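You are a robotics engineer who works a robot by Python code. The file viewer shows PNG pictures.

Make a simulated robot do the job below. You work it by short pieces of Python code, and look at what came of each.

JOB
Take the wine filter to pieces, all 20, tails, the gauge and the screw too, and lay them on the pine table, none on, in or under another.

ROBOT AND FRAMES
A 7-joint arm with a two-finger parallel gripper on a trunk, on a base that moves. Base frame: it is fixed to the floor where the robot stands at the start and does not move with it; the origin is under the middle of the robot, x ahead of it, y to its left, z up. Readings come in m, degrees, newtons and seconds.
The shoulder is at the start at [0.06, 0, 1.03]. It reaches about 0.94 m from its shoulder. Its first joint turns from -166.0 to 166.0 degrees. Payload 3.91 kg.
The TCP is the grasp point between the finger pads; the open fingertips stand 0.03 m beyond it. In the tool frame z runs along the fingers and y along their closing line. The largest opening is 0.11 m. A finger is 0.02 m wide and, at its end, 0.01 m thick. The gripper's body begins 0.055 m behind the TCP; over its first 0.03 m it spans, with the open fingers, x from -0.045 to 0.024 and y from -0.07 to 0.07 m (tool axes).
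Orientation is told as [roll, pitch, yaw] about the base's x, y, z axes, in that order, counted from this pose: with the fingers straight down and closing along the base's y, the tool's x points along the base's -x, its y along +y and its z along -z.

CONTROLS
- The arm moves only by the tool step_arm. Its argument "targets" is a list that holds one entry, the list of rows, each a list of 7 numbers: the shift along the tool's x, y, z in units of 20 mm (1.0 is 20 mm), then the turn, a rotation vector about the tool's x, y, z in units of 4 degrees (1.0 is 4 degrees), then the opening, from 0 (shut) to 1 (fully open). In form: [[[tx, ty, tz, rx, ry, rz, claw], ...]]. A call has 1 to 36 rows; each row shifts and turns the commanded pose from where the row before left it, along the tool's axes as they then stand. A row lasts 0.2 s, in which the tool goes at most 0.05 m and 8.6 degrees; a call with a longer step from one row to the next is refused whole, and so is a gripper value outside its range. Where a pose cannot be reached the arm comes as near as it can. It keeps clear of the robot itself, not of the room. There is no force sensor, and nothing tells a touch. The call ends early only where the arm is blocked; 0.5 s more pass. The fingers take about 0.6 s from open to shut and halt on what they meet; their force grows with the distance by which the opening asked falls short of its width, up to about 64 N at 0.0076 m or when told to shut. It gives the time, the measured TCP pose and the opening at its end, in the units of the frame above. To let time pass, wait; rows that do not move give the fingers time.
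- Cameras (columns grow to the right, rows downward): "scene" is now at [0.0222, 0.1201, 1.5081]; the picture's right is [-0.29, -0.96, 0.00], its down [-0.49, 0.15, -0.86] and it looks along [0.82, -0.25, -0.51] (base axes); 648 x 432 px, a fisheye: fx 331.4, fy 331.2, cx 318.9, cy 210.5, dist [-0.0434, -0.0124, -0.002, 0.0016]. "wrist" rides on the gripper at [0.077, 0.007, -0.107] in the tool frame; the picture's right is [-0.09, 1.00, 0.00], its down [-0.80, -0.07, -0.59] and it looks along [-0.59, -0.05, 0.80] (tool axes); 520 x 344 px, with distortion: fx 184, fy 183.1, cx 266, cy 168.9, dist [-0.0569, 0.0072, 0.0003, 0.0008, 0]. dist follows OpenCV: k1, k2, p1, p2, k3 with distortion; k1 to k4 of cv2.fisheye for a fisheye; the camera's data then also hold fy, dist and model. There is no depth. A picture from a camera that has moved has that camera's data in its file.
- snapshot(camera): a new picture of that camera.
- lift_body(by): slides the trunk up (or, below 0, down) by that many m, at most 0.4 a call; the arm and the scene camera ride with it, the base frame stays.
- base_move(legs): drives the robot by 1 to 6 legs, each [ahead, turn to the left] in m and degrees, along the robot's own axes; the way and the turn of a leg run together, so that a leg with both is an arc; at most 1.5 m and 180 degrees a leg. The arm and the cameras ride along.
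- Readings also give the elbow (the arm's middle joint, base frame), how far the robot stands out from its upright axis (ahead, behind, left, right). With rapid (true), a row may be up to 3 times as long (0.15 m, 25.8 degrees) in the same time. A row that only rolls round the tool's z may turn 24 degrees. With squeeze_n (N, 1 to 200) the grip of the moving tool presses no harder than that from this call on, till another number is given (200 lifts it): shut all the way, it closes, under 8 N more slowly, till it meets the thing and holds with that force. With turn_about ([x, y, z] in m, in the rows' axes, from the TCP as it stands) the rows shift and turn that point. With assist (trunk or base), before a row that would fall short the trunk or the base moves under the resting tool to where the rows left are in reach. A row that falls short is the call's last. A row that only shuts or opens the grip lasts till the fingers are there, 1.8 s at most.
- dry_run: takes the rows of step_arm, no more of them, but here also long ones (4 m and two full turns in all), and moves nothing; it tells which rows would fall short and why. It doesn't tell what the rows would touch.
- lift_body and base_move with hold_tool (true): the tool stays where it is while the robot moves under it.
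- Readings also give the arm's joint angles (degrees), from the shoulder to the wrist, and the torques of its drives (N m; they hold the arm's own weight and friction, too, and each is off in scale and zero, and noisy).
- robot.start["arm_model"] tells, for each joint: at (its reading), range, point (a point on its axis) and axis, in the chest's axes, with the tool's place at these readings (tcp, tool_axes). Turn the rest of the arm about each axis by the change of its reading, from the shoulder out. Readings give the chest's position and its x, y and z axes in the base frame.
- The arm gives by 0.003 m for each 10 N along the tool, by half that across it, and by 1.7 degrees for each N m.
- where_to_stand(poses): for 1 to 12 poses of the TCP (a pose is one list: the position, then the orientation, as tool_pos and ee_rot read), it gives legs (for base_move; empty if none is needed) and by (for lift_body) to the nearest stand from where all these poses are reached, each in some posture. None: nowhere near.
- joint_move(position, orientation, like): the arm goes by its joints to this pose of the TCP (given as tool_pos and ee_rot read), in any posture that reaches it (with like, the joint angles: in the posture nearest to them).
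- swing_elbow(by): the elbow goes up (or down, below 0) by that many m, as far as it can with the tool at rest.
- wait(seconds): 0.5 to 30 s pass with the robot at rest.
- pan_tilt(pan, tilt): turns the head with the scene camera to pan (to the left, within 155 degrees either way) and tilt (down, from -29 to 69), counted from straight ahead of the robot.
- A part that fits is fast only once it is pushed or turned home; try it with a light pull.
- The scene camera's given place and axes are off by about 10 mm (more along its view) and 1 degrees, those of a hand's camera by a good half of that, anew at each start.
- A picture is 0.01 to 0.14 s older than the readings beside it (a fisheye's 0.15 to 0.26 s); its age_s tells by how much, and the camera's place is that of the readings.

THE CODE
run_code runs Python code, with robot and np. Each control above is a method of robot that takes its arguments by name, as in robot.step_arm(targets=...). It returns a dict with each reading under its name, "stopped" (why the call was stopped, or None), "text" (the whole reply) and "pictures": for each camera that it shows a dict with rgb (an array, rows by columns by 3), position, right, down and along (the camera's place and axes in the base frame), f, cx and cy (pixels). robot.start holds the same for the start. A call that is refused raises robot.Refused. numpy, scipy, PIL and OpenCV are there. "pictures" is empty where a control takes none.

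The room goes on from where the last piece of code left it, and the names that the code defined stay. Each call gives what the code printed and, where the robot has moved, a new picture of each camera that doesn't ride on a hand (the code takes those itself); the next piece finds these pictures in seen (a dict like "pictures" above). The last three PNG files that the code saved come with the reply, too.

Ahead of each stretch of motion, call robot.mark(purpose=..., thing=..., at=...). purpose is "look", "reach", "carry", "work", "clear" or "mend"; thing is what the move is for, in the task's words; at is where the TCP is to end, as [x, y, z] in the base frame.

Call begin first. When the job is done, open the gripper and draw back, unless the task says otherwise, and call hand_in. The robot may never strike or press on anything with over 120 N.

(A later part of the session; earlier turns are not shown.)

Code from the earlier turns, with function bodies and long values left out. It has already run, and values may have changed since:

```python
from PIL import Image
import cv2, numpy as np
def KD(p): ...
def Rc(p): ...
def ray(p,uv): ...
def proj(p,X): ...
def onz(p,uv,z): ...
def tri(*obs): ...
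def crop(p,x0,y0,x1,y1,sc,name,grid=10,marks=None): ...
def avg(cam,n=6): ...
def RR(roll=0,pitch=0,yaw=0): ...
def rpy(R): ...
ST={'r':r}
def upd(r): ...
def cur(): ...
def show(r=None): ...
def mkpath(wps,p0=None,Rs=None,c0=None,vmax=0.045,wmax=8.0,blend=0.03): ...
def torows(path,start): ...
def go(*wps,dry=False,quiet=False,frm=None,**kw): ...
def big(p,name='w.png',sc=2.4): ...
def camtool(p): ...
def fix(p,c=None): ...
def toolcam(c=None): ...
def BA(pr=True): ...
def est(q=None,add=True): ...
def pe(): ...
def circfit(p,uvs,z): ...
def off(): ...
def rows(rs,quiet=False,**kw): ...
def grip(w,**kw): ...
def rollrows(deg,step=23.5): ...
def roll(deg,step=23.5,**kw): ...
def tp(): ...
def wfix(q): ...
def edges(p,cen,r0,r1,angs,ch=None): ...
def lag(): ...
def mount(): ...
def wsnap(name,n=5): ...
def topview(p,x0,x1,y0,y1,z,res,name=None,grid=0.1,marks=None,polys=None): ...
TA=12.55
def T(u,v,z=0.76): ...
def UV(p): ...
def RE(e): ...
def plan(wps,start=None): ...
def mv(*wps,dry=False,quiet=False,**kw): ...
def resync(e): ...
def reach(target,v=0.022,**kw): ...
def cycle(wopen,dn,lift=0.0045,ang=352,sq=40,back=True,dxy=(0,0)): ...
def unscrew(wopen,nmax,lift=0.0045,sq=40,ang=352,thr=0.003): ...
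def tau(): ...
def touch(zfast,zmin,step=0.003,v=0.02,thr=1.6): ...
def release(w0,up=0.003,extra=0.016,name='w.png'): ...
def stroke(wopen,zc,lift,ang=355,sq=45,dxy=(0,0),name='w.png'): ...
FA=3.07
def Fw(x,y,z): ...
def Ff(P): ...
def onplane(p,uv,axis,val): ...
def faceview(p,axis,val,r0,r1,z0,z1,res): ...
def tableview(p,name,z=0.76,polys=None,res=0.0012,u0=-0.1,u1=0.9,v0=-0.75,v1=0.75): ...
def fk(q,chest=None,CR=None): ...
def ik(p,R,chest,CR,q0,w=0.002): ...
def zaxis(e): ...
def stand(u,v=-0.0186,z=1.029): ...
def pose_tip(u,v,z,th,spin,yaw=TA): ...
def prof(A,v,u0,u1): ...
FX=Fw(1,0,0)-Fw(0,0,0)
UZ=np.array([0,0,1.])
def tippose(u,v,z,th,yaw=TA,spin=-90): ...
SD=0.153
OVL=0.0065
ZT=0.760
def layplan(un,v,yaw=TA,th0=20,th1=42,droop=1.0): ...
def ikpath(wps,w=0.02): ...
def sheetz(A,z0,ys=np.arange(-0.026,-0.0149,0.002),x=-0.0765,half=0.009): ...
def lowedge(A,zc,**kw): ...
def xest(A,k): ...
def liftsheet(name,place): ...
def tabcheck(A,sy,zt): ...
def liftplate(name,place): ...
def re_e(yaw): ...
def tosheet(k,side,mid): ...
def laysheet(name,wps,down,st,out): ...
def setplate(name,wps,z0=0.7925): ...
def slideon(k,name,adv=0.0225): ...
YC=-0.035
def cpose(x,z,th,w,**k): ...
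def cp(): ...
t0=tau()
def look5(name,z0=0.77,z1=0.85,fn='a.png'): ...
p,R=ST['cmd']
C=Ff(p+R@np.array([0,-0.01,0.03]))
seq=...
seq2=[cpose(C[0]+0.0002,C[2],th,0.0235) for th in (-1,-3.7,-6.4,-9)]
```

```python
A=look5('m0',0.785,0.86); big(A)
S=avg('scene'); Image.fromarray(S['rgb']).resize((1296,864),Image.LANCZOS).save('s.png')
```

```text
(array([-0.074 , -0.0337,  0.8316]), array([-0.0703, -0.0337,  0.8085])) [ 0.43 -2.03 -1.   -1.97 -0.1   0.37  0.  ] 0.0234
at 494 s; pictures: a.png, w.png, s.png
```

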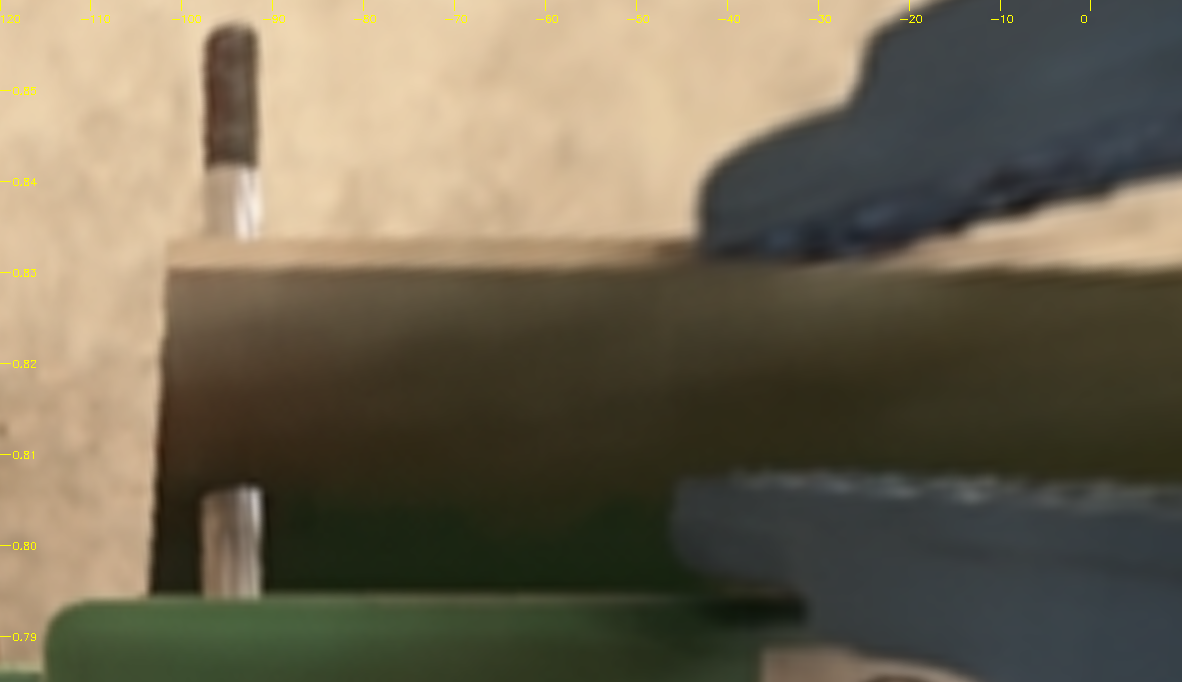

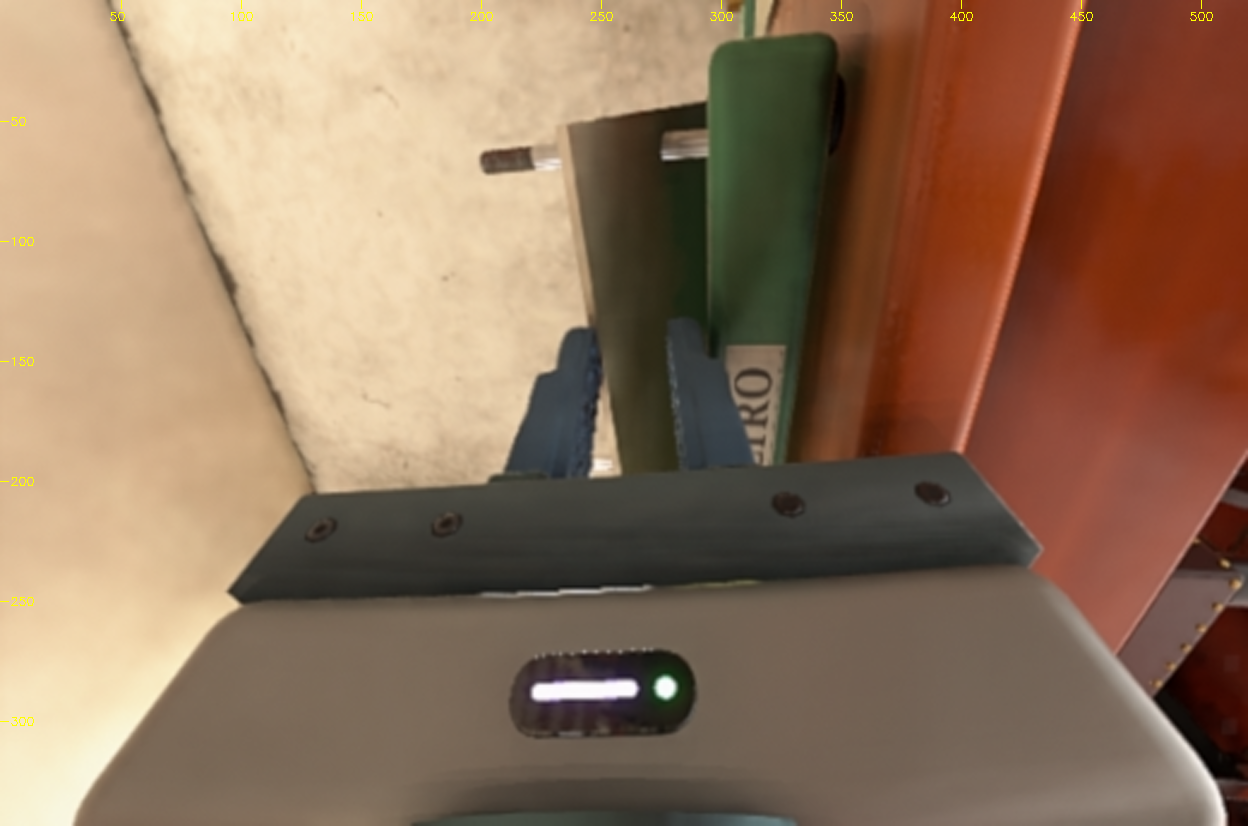

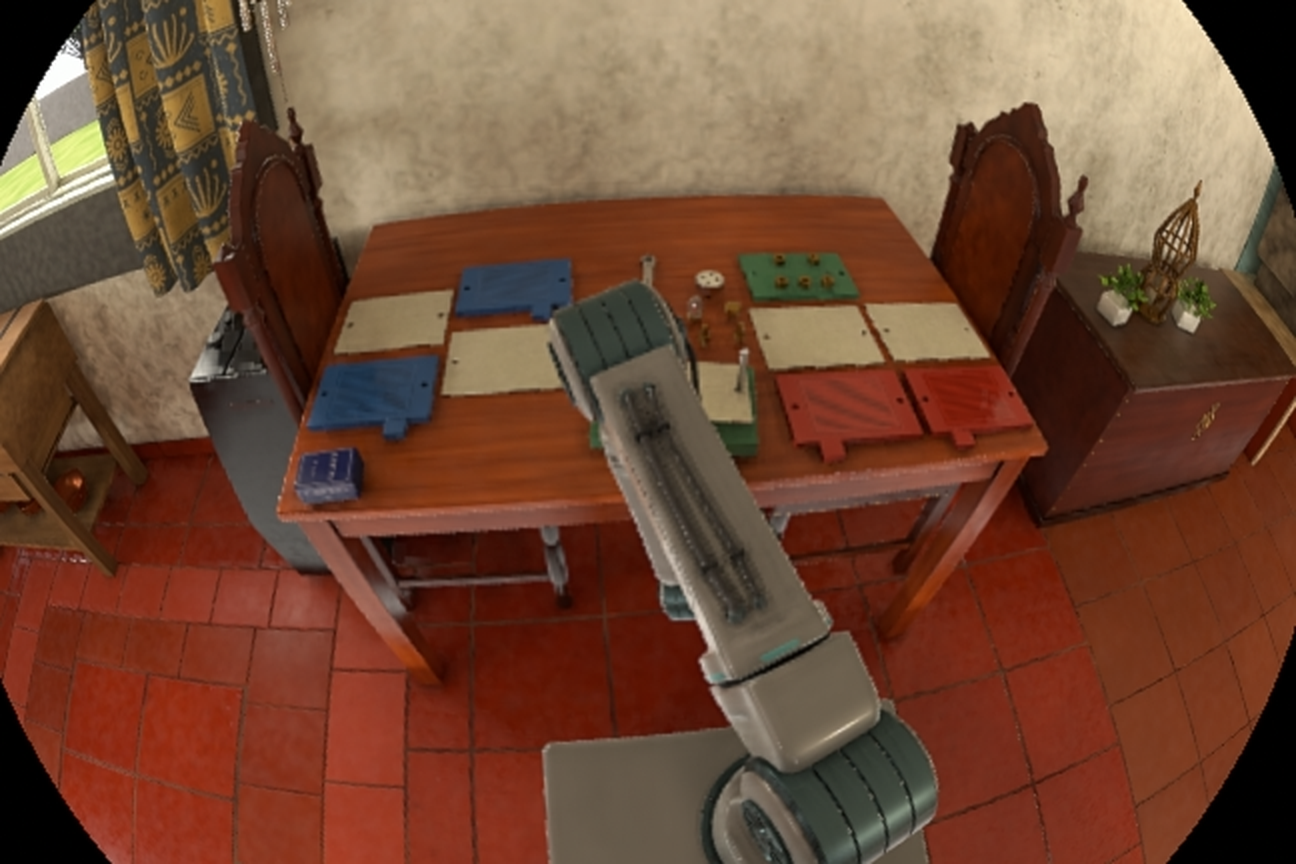

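```python
robot.mark(purpose='work',thing='last sheet',at=list(tp()-FX*0.001))
mv(dict(d=-FX*0.002,v=0.001))
A=look5('m1',0.785,0.86)
```

```text
t 494.7 pos [0.4743, 0.2311, 0.8155] rot [-99.0, 0.1, 93.2] op 0.0234 q [-24.2, 70.9, -14.8, 127.5, 31.6, -107.3, -68.7] tau [0.2, -22.13, -2.73, -0.67, 0.14, -0.87, -0.28] stop None
   cmd [0.4758 0.23   0.8145] err mm [-1.5  1.1  1. ]
(array([-0.0741, -0.0337,  0.8317]), array([-0.0704, -0.0337,  0.8086])) [ 0.03 -1.98 -1.29 -0.77 -0.11  0.26  0.03] 0.0234
at 495 s; pictures: scene, a.png
```

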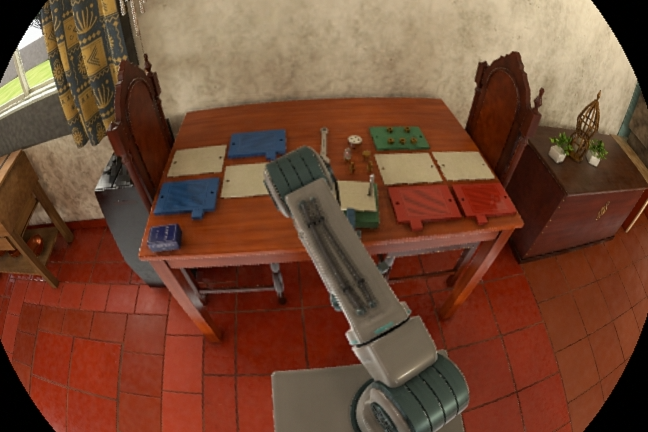

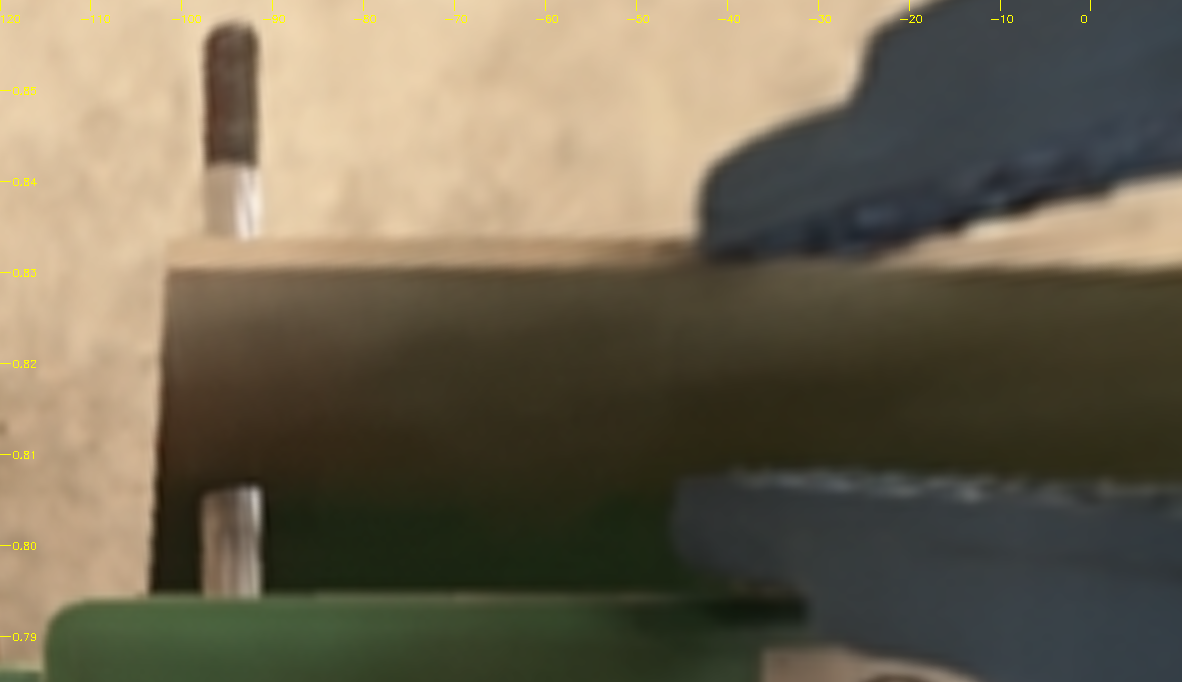

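```python
mv(dict(d=-FX*0.0017,v=0.001))
A=look5('m2',0.785,0.86)
```

```text
t 495.5 pos [0.4741, 0.231, 0.8153] rot [-98.8, 0.2, 93.2] op 0.0234 q [-27.5, 72.0, -17.6, 127.4, 33.9, -105.5, -65.7] tau [0.24, -21.0, -2.94, -0.5, 0.35, -1.09, -0.27] stop None
   cmd [0.4741 0.2299 0.8145] err mm [-0.   1.1  0.8]
(array([-0.0742, -0.0338,  0.8315]), array([-0.0706, -0.0338,  0.8083])) [ 0.07 -0.85 -1.5  -0.6   0.1   0.04  0.04] 0.0234
at 496 s; pictures: scene, a.png
```

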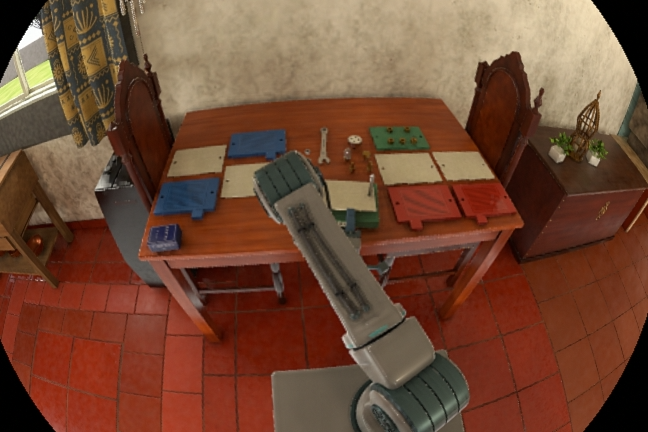

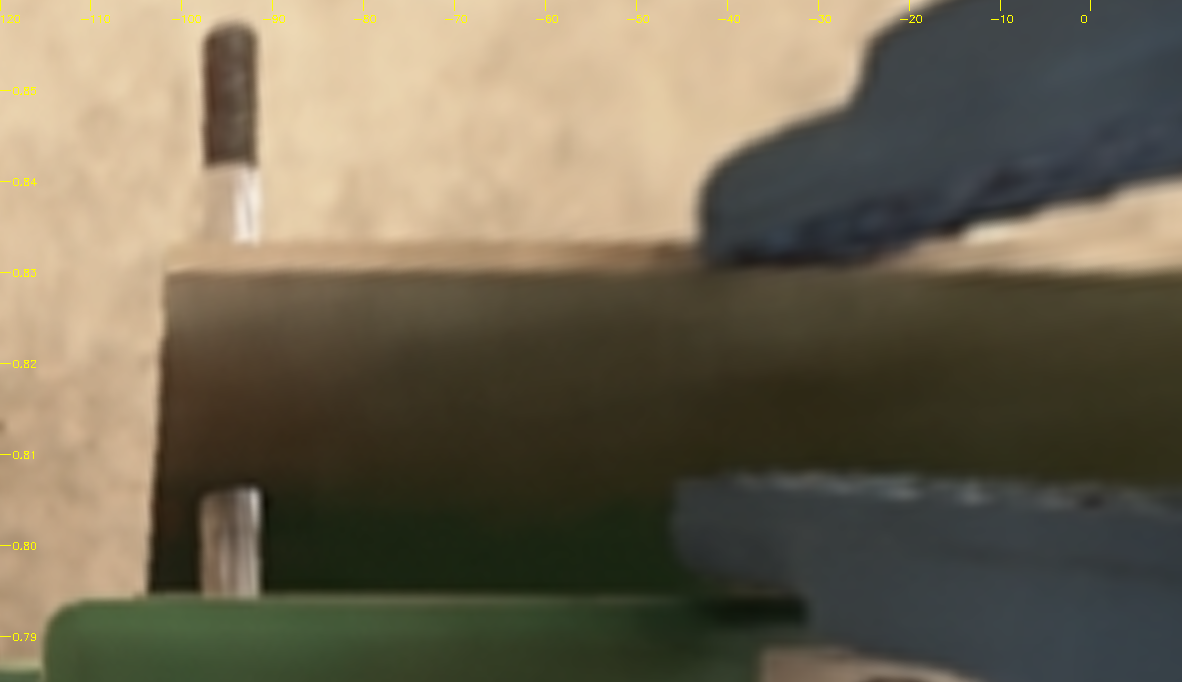

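```python
mv(dict(d=-FX*0.001,v=0.001))
A=look5('m3',0.785,0.86)
```

```text
t 496.2 pos [0.4741, 0.2309, 0.8159] rot [-98.8, 0.1, 93.2] op 0.0232 q [-28.9, 72.1, -18.8, 127.6, 34.7, -104.7, -64.5] tau [0.22, -21.45, -2.87, 0.91, 0.51, -1.18, -0.35] stop None
   cmd [0.4731 0.2298 0.8145] err mm [1.  1.1 1.4]
(array([-0.0742, -0.0339,  0.832 ]), array([-0.0706, -0.0339,  0.809 ])) [ 0.05 -1.3  -1.43  0.81  0.26 -0.05 -0.04] 0.0232
at 496 s; pictures: scene, a.png
```

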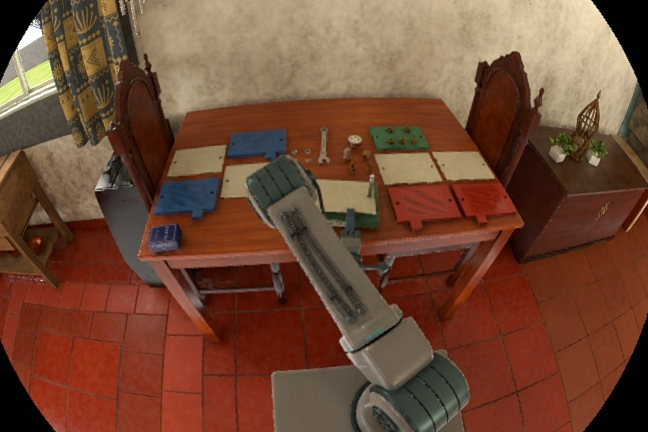

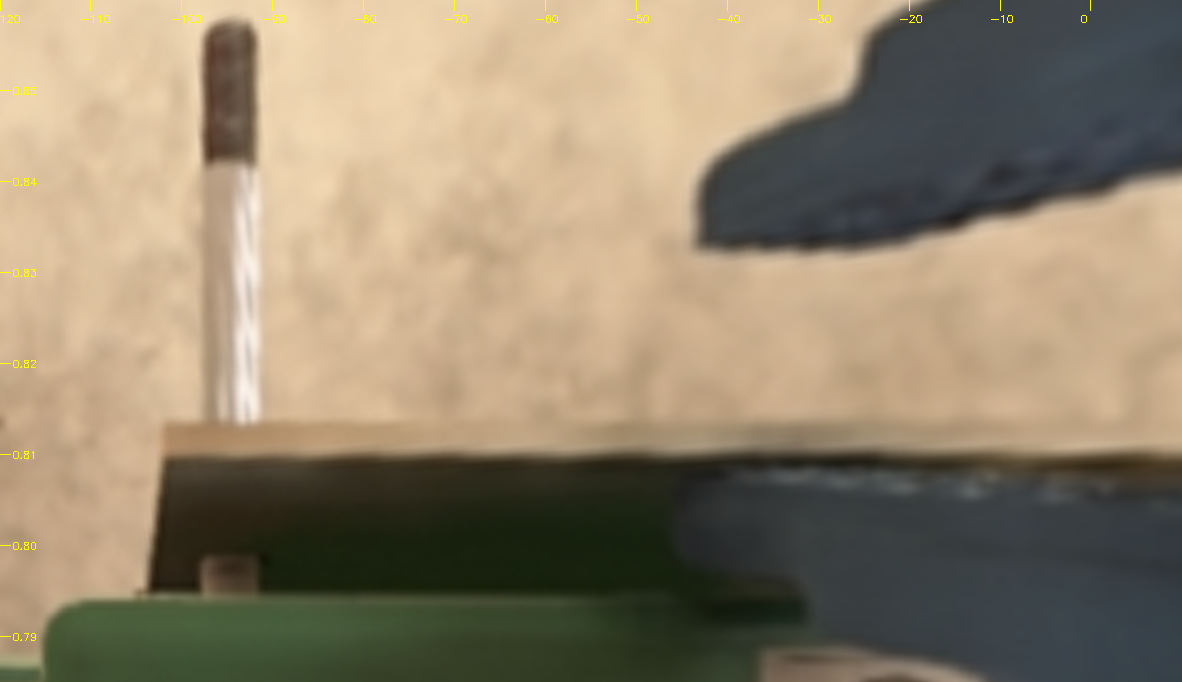

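```python
def lpose(x,z,th,w,**k):
    a=np.radians(th)
    return dict(p=Fw(x-0.03*np.cos(a)+w/2*np.sin(a),YC,z+0.03*np.sin(a)+w/2*np.cos(a)),e=[FA,-90+th,-90],c=w,**k)
wp=[lpose(-0.0700,0.8085,-6,0.0235,n=1),lpose(-0.0690,0.809,-3,0.0195,n=1),lpose(-0.0680,0.8095,0,0.0155,n=1),lpose(-0.0672,0.810,0,0.0115,n=2)]
mv(*wp,dry=True)
robot.mark(purpose='reach',thing='last sheet',at=list(wp[-1]['p']))
mv(*wp)
A=look5('m4',0.785,0.86); big(A)
```

```text
5 every row is in reach
t 497.7 pos [0.4799, 0.2308, 0.8169] rot [-89.8, 0.2, 93.1] op 0.0116 q [-29.2, 66.7, -20.1, 130.9, 29.1, -94.7, -66.3] tau [0.11, -20.29, -2.95, 0.4, 0.54, -1.3, -0.34] stop None
   cmd [0.479  0.2301 0.8158] err mm [0.9 0.7 1.1]
(array([-0.0663, -0.0344,  0.8226]), array([-0.0663, -0.0344,  0.811 ])) [-0.06 -0.14 -1.51  0.3   0.29 -0.17 -0.03] 0.0116
at 498 s; pictures: scene, a.png, w.png
```

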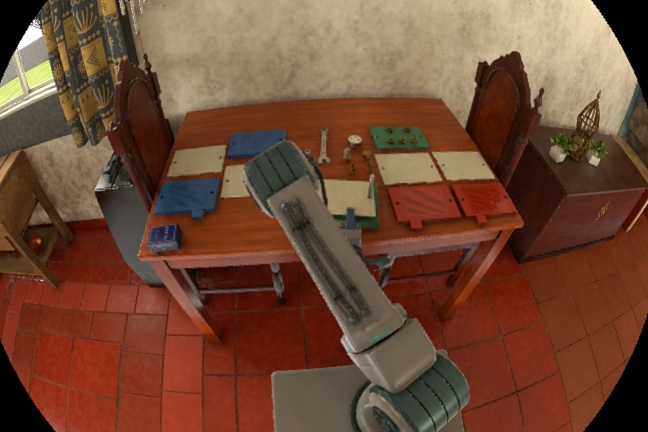

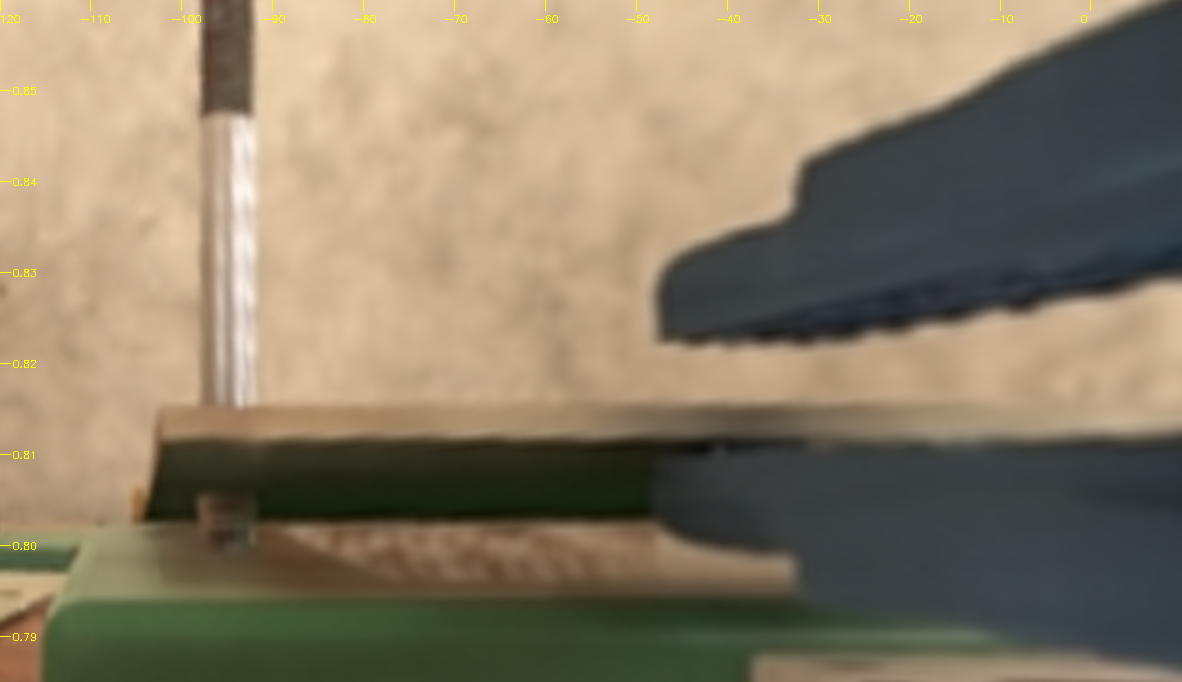

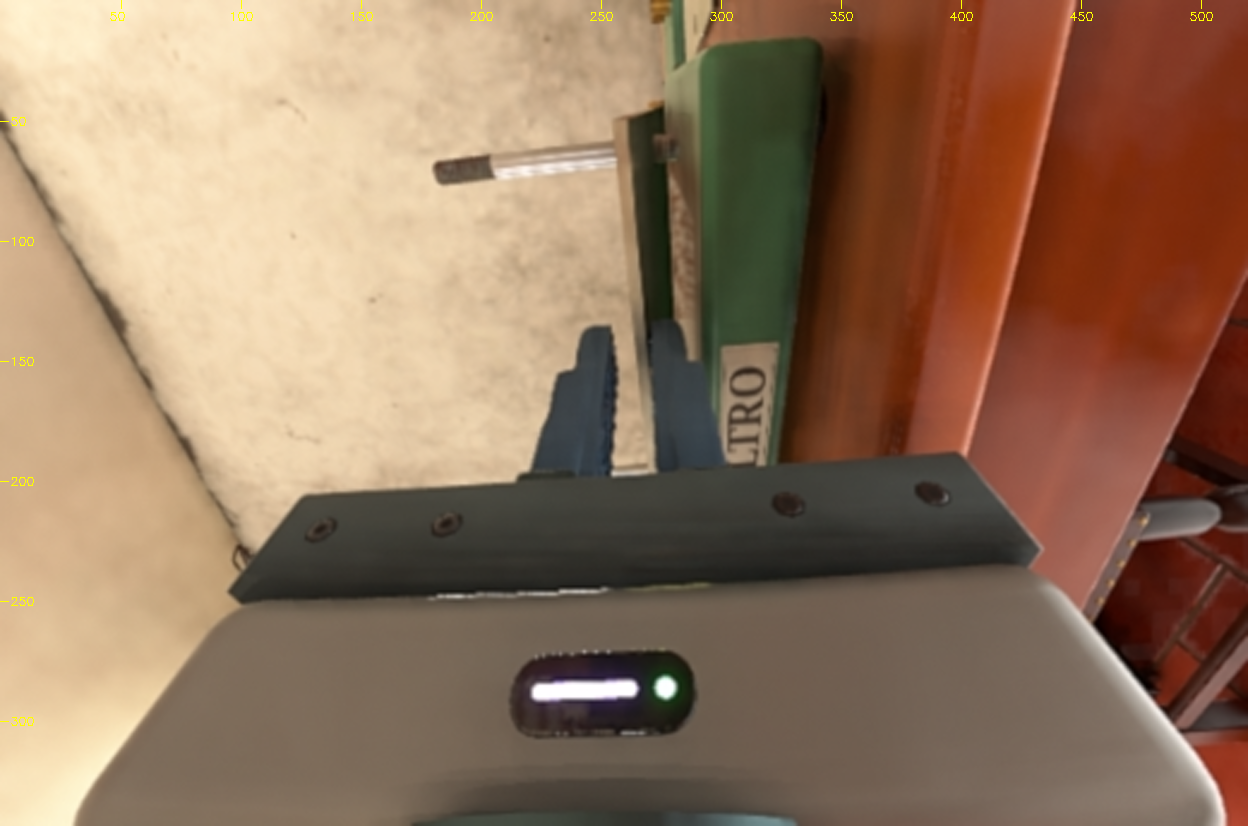

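```python
print(OVL,SD,ZT, UV(tp()), UV(Fw(-0.0795,0.115,0.79)),UV(Fw(0.0795,0.115,0.79)))
OVL=0.008
hover,down,st,out=layplan(0.022,0.231,droop=0.2,th1=37)
z=ST['cmd'][0][2]
lift=[dict(d=UZ*0.008-FX*0.0008,v=0.004),dict(d=UZ*(0.903-z-0.008),v=0.008),dict(d=UZ*0.018+FX*0.001,v=0.018)]
carry=[tippose(0.085,0.195,0.925,3,yaw=10),tippose(0.042,0.231,0.885,14),hover]
mv(*lift,*carry,dry=True)
mv(*lift,*carry,dict(**down,v=0.009),*st,*out,dry=True)
print(UV(hover['p']),UV(down['p']),[UV(s['p']).round(4) for s in st])
```

```text
0.0065 0.153 0.76 [ 0.0367 -0.0073] [0.0778 0.1372] [0.2347 0.1111]
23 every row is in reach
20 every row is in reach
[0.0107 0.231 ] [0.0107 0.231 ] [array([0.0123, 0.231 ]), array([0.0113, 0.231 ]), array([0.0107, 0.231 ]), array([0.0104, 0.231 ]), array([0.0105, 0.231 ]), array([0.0109, 0.231 ]), array([0.0117, 0.231 ])]
at 498 s; pictures: scene
```

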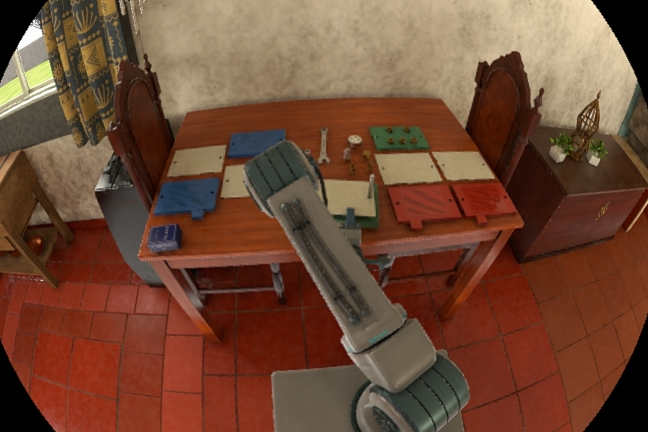

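```python
grip(0,quiet=True); print('opening',ST['r']['opening'],tau()-t0); assert 0.0012<ST['r']['opening']<0.005
robot.mark(purpose='carry',thing='last sheet',at=list(down['p']))
mv(dict(d=UZ*0.008-FX*0.0010,v=0.004),dict(d=UZ*(0.903-z-0.008),v=0.008),dict(d=UZ*0.018+FX*0.001,v=0.018))
print(tau()-t0)
A=wsnap('lift5'); big(A)
S=avg('scene'); Image.fromarray(S['rgb'][100:300,200:480]).resize((1120,800),Image.LANCZOS).save('s.png')
```

```text
opening 0.0026 [-0.07 -1.18 -1.6   0.2   0.3  -0.18  0.  ]
t 501.8 pos [0.4797, 0.2313, 0.9199] rot [-89.7, 0.3, 93.1] op 0.0026 q [-32.8, 48.7, -26.3, 139.2, 23.0, -86.2, -70.5] tau [0.38, -18.34, -2.66, -1.38, 0.61, -1.5, -0.25] stop None
   cmd [0.479  0.2301 0.921 ] err mm [ 0.7  1.2 -1.1]
[ 0.21  1.81 -1.22 -1.48  0.36 -0.37  0.06]
at 502 s; pictures: scene, w.png, s.png
```

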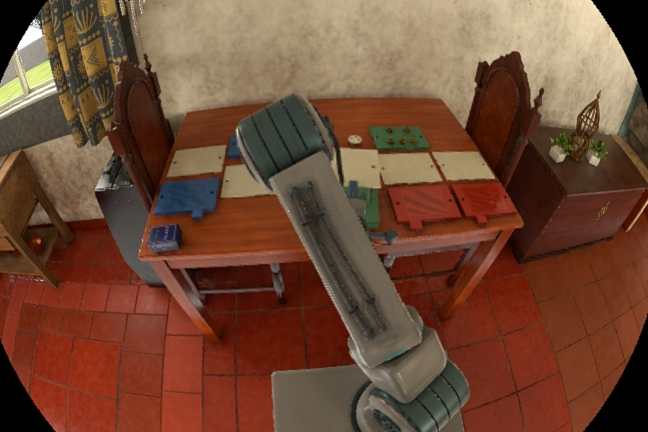

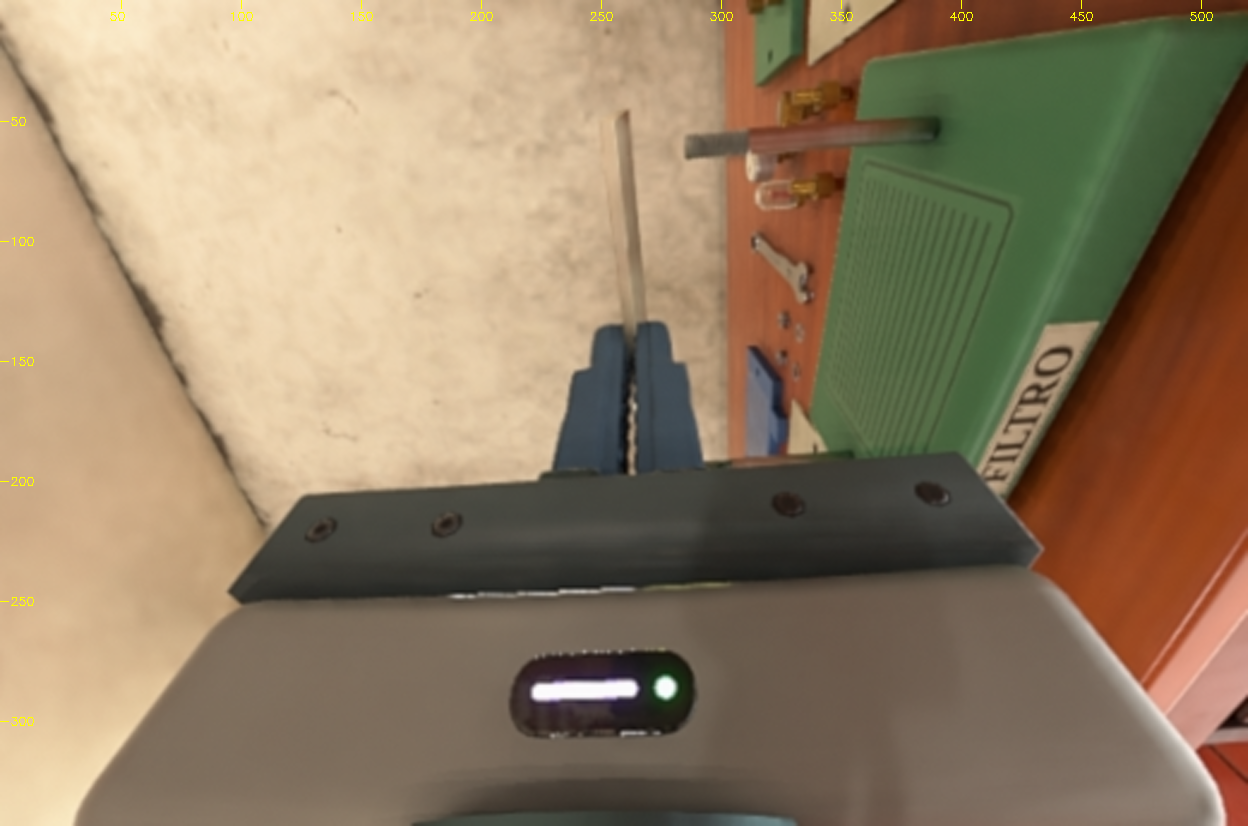

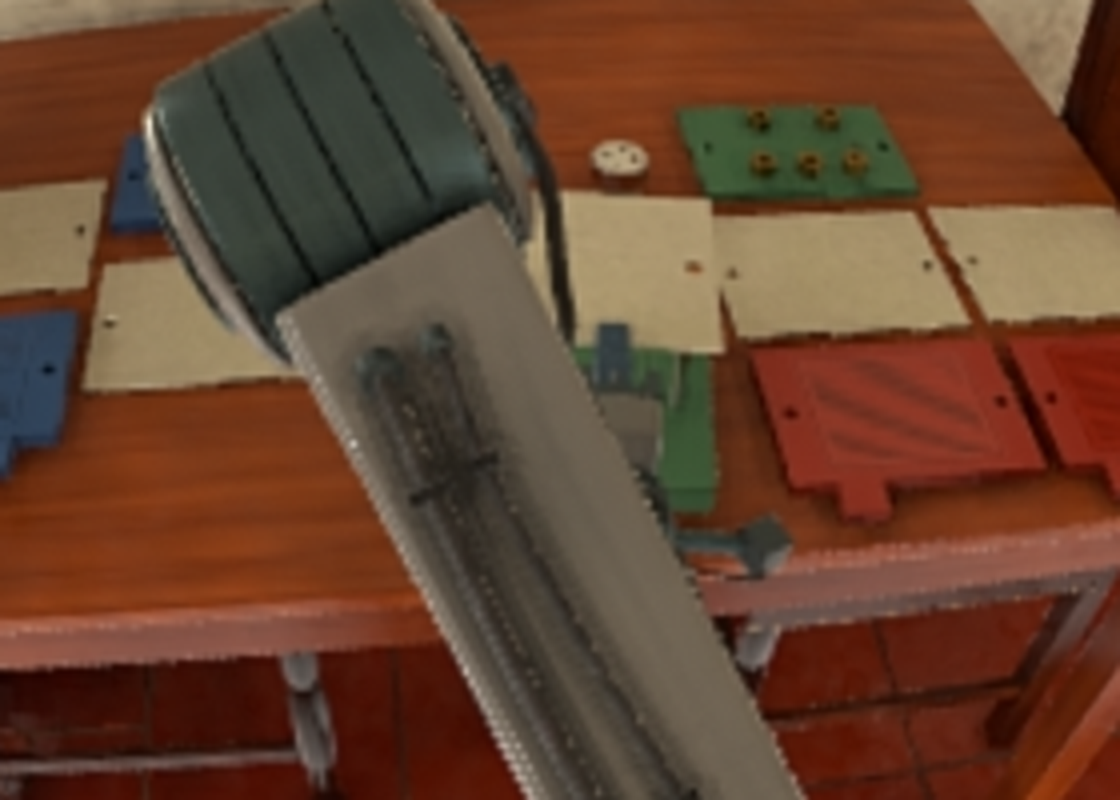

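```python
mv(*carry,dry=True)
A=laysheet('last sheet',carry,down,st,out)
S=avg('scene'); Image.fromarray(S['rgb']).resize((1296,864),Image.LANCZOS).save('s.png')
```

```text
8 every row is in reach
t 503.8 pos [0.4035, 0.4579, 0.8473] rot [-70.0, 0.2, 102.7] op 0.0026 q [-49.1, 47.8, -9.7, 126.4, 42.7, -60.6, -89.1] tau [0.67, -19.92, -1.33, -2.55, 0.0, -1.29, -0.29] stop None
   cmd [0.4028 0.4578 0.8473] err mm [ 0.7  0.1 -0. ]
[0.0115 0.2309] [0.137, 0.3803, 1.2581]
t 506.7 pos [0.4044, 0.4579, 0.7963] rot [-52.9, 0.0, 102.6] op 0.0218 q [-44.5, 48.1, -8.0, 122.1, 41.8, -41.3, -92.6] tau [-0.12, -20.89, -0.97, -2.8, -0.04, -1.18, -0.26] stop None
   cmd [0.4038 0.458  0.7964] err mm [ 0.6 -0.1 -0.1]
t 508.2 pos [0.3665, 0.4506, 0.8248] rot [-52.9, 0.1, 102.6] op 0.0218 q [-47.6, 41.9, -7.2, 129.0, 45.5, -42.7, -93.9] tau [0.32, -19.28, -1.11, -2.94, 0.09, -1.01, -0.34] stop None
   cmd [0.3657 0.4496 0.8264] err mm [ 0.8  1.  -1.6]
at 508 s; pictures: scene, w.png, s.png
```

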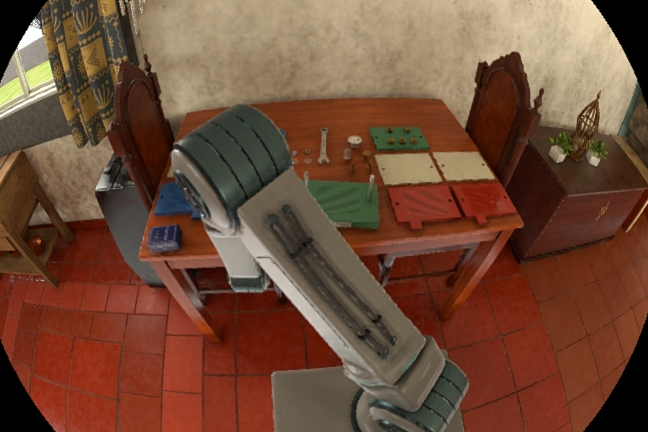

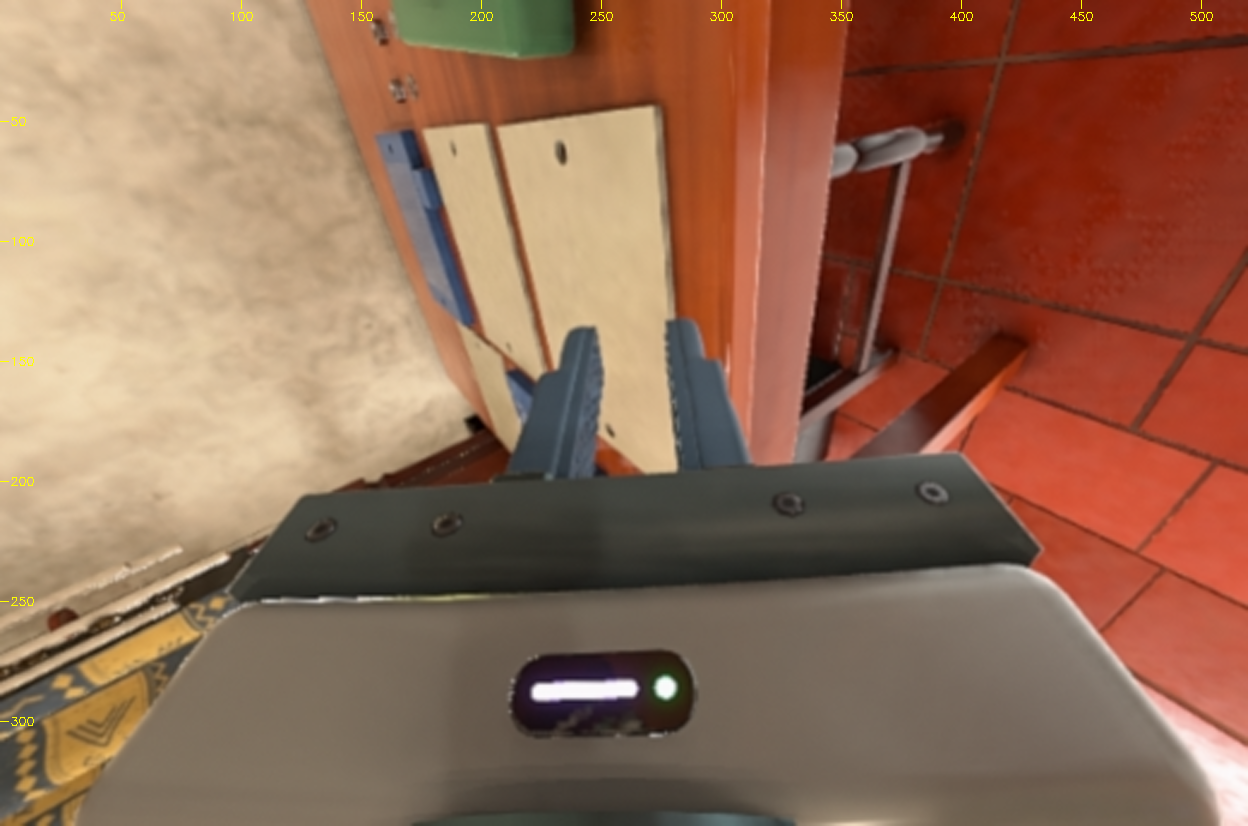

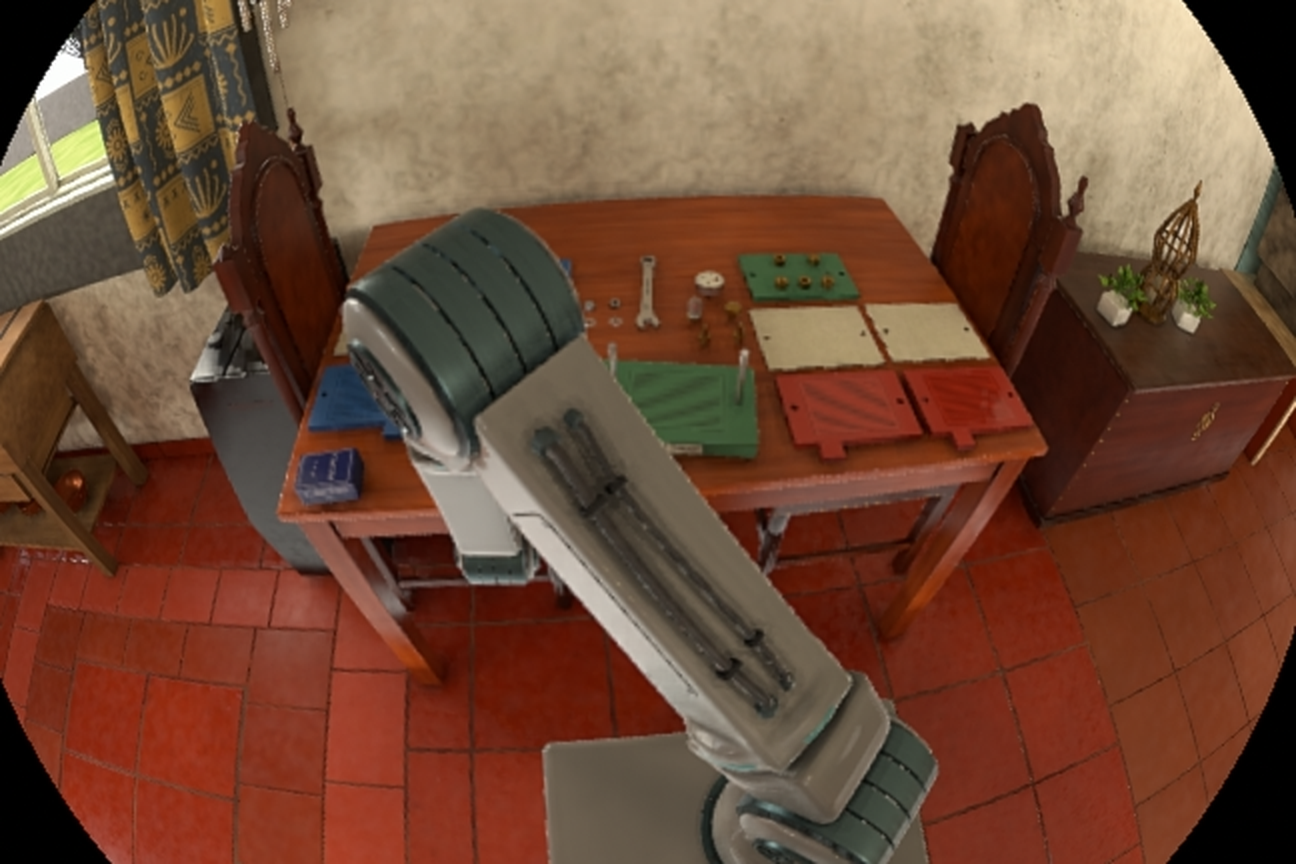

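```python
fin=[dict(p=T(-0.07,0.26,0.88),e=[TA+3,-53,-90],c=0.05),dict(p=T(-0.17,0.42,0.93),e=[TA+20,-53,-90],c=0.11)]
mv(*fin,dry=True); ikpath(fin)
print(ST['r']['joint angles'],ST['r']['elbow'],UV(np.array(ST['r']['elbow'])))
tableview(A,'tw.png')
```

```text
7 every row is in reach
[-51.  37.  -7. 131.  50. -42. -98.] 0.0 [-0.31  0.18] 1.311
[ -60.   30.   -4.  131.   62.  -40. -110.] 0.01 [-0.36  0.17] 1.341
[ -68.   28.    1.  124.   73.  -39. -124.] 0.01 [-0.39  0.18] 1.346
[-47.6, 41.9, -7.2, 129.0, 45.5, -42.7, -93.9] [0.1301, 0.3534, 1.286] [-0.2781  0.1883]
at 508 s; pictures: scene, tw.png
```

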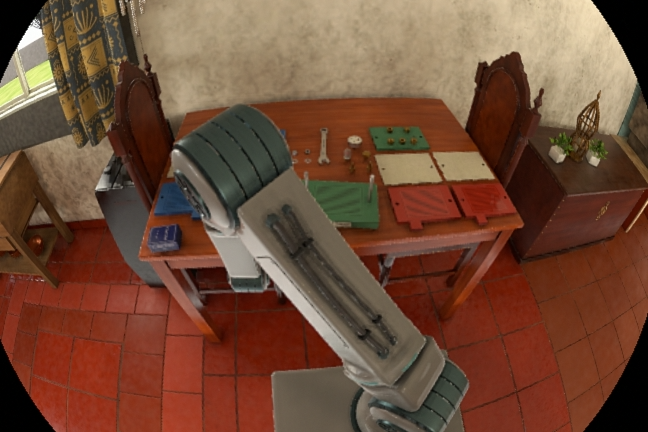

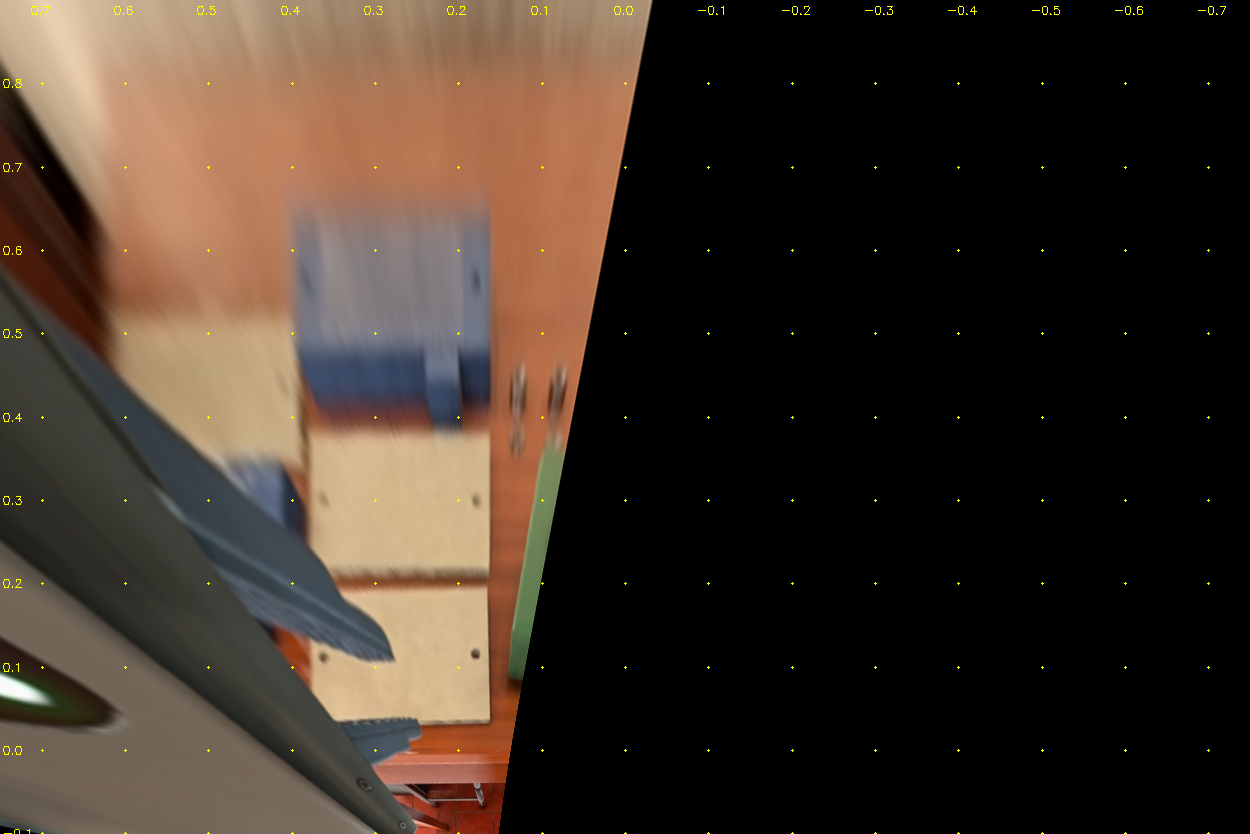

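```python
fin=[dict(p=T(-0.07,0.30,0.97),e=[TA+8,-55,-90],c=0.11)]
r=mv(*fin,dry=True); ikpath(fin)
assert 'every row is in reach' in r['text']
robot.mark(purpose='clear',thing='last sheet',at=list(fin[0]['p']))
mv(*fin)
A=wsnap('final'); big(A); tableview(A,'tw.png',u1=0.7,v0=-0.1,v1=0.7,res=0.0008)
S=avg('scene'); Image.fromarray(S['rgb']).resize((1296,864),Image.LANCZOS).save('s.png')
```

```text
4 every row is in reach
[-51.  36.  -8. 130.  49. -41. -99.] 0.0 [-0.31  0.18] 1.314
[ -57.   21.   -7.  129.   67.  -35. -123.] 0.01 [-0.38  0.12] 1.372
t 509.4 pos [0.3097, 0.509, 0.9701] rot [-54.8, 0.4, 110.5] op 0.1097 q [-61.3, 21.0, -11.5, 129.2, 68.0, -33.7, -122.8] tau [0.3, -16.31, -0.12, -5.0, -0.27, -0.91, -0.28] stop None
   cmd [0.309  0.5076 0.97  ] err mm [0.7 1.4 0.1]
at 509 s; pictures: scene, w.png, tw.png, s.png
```

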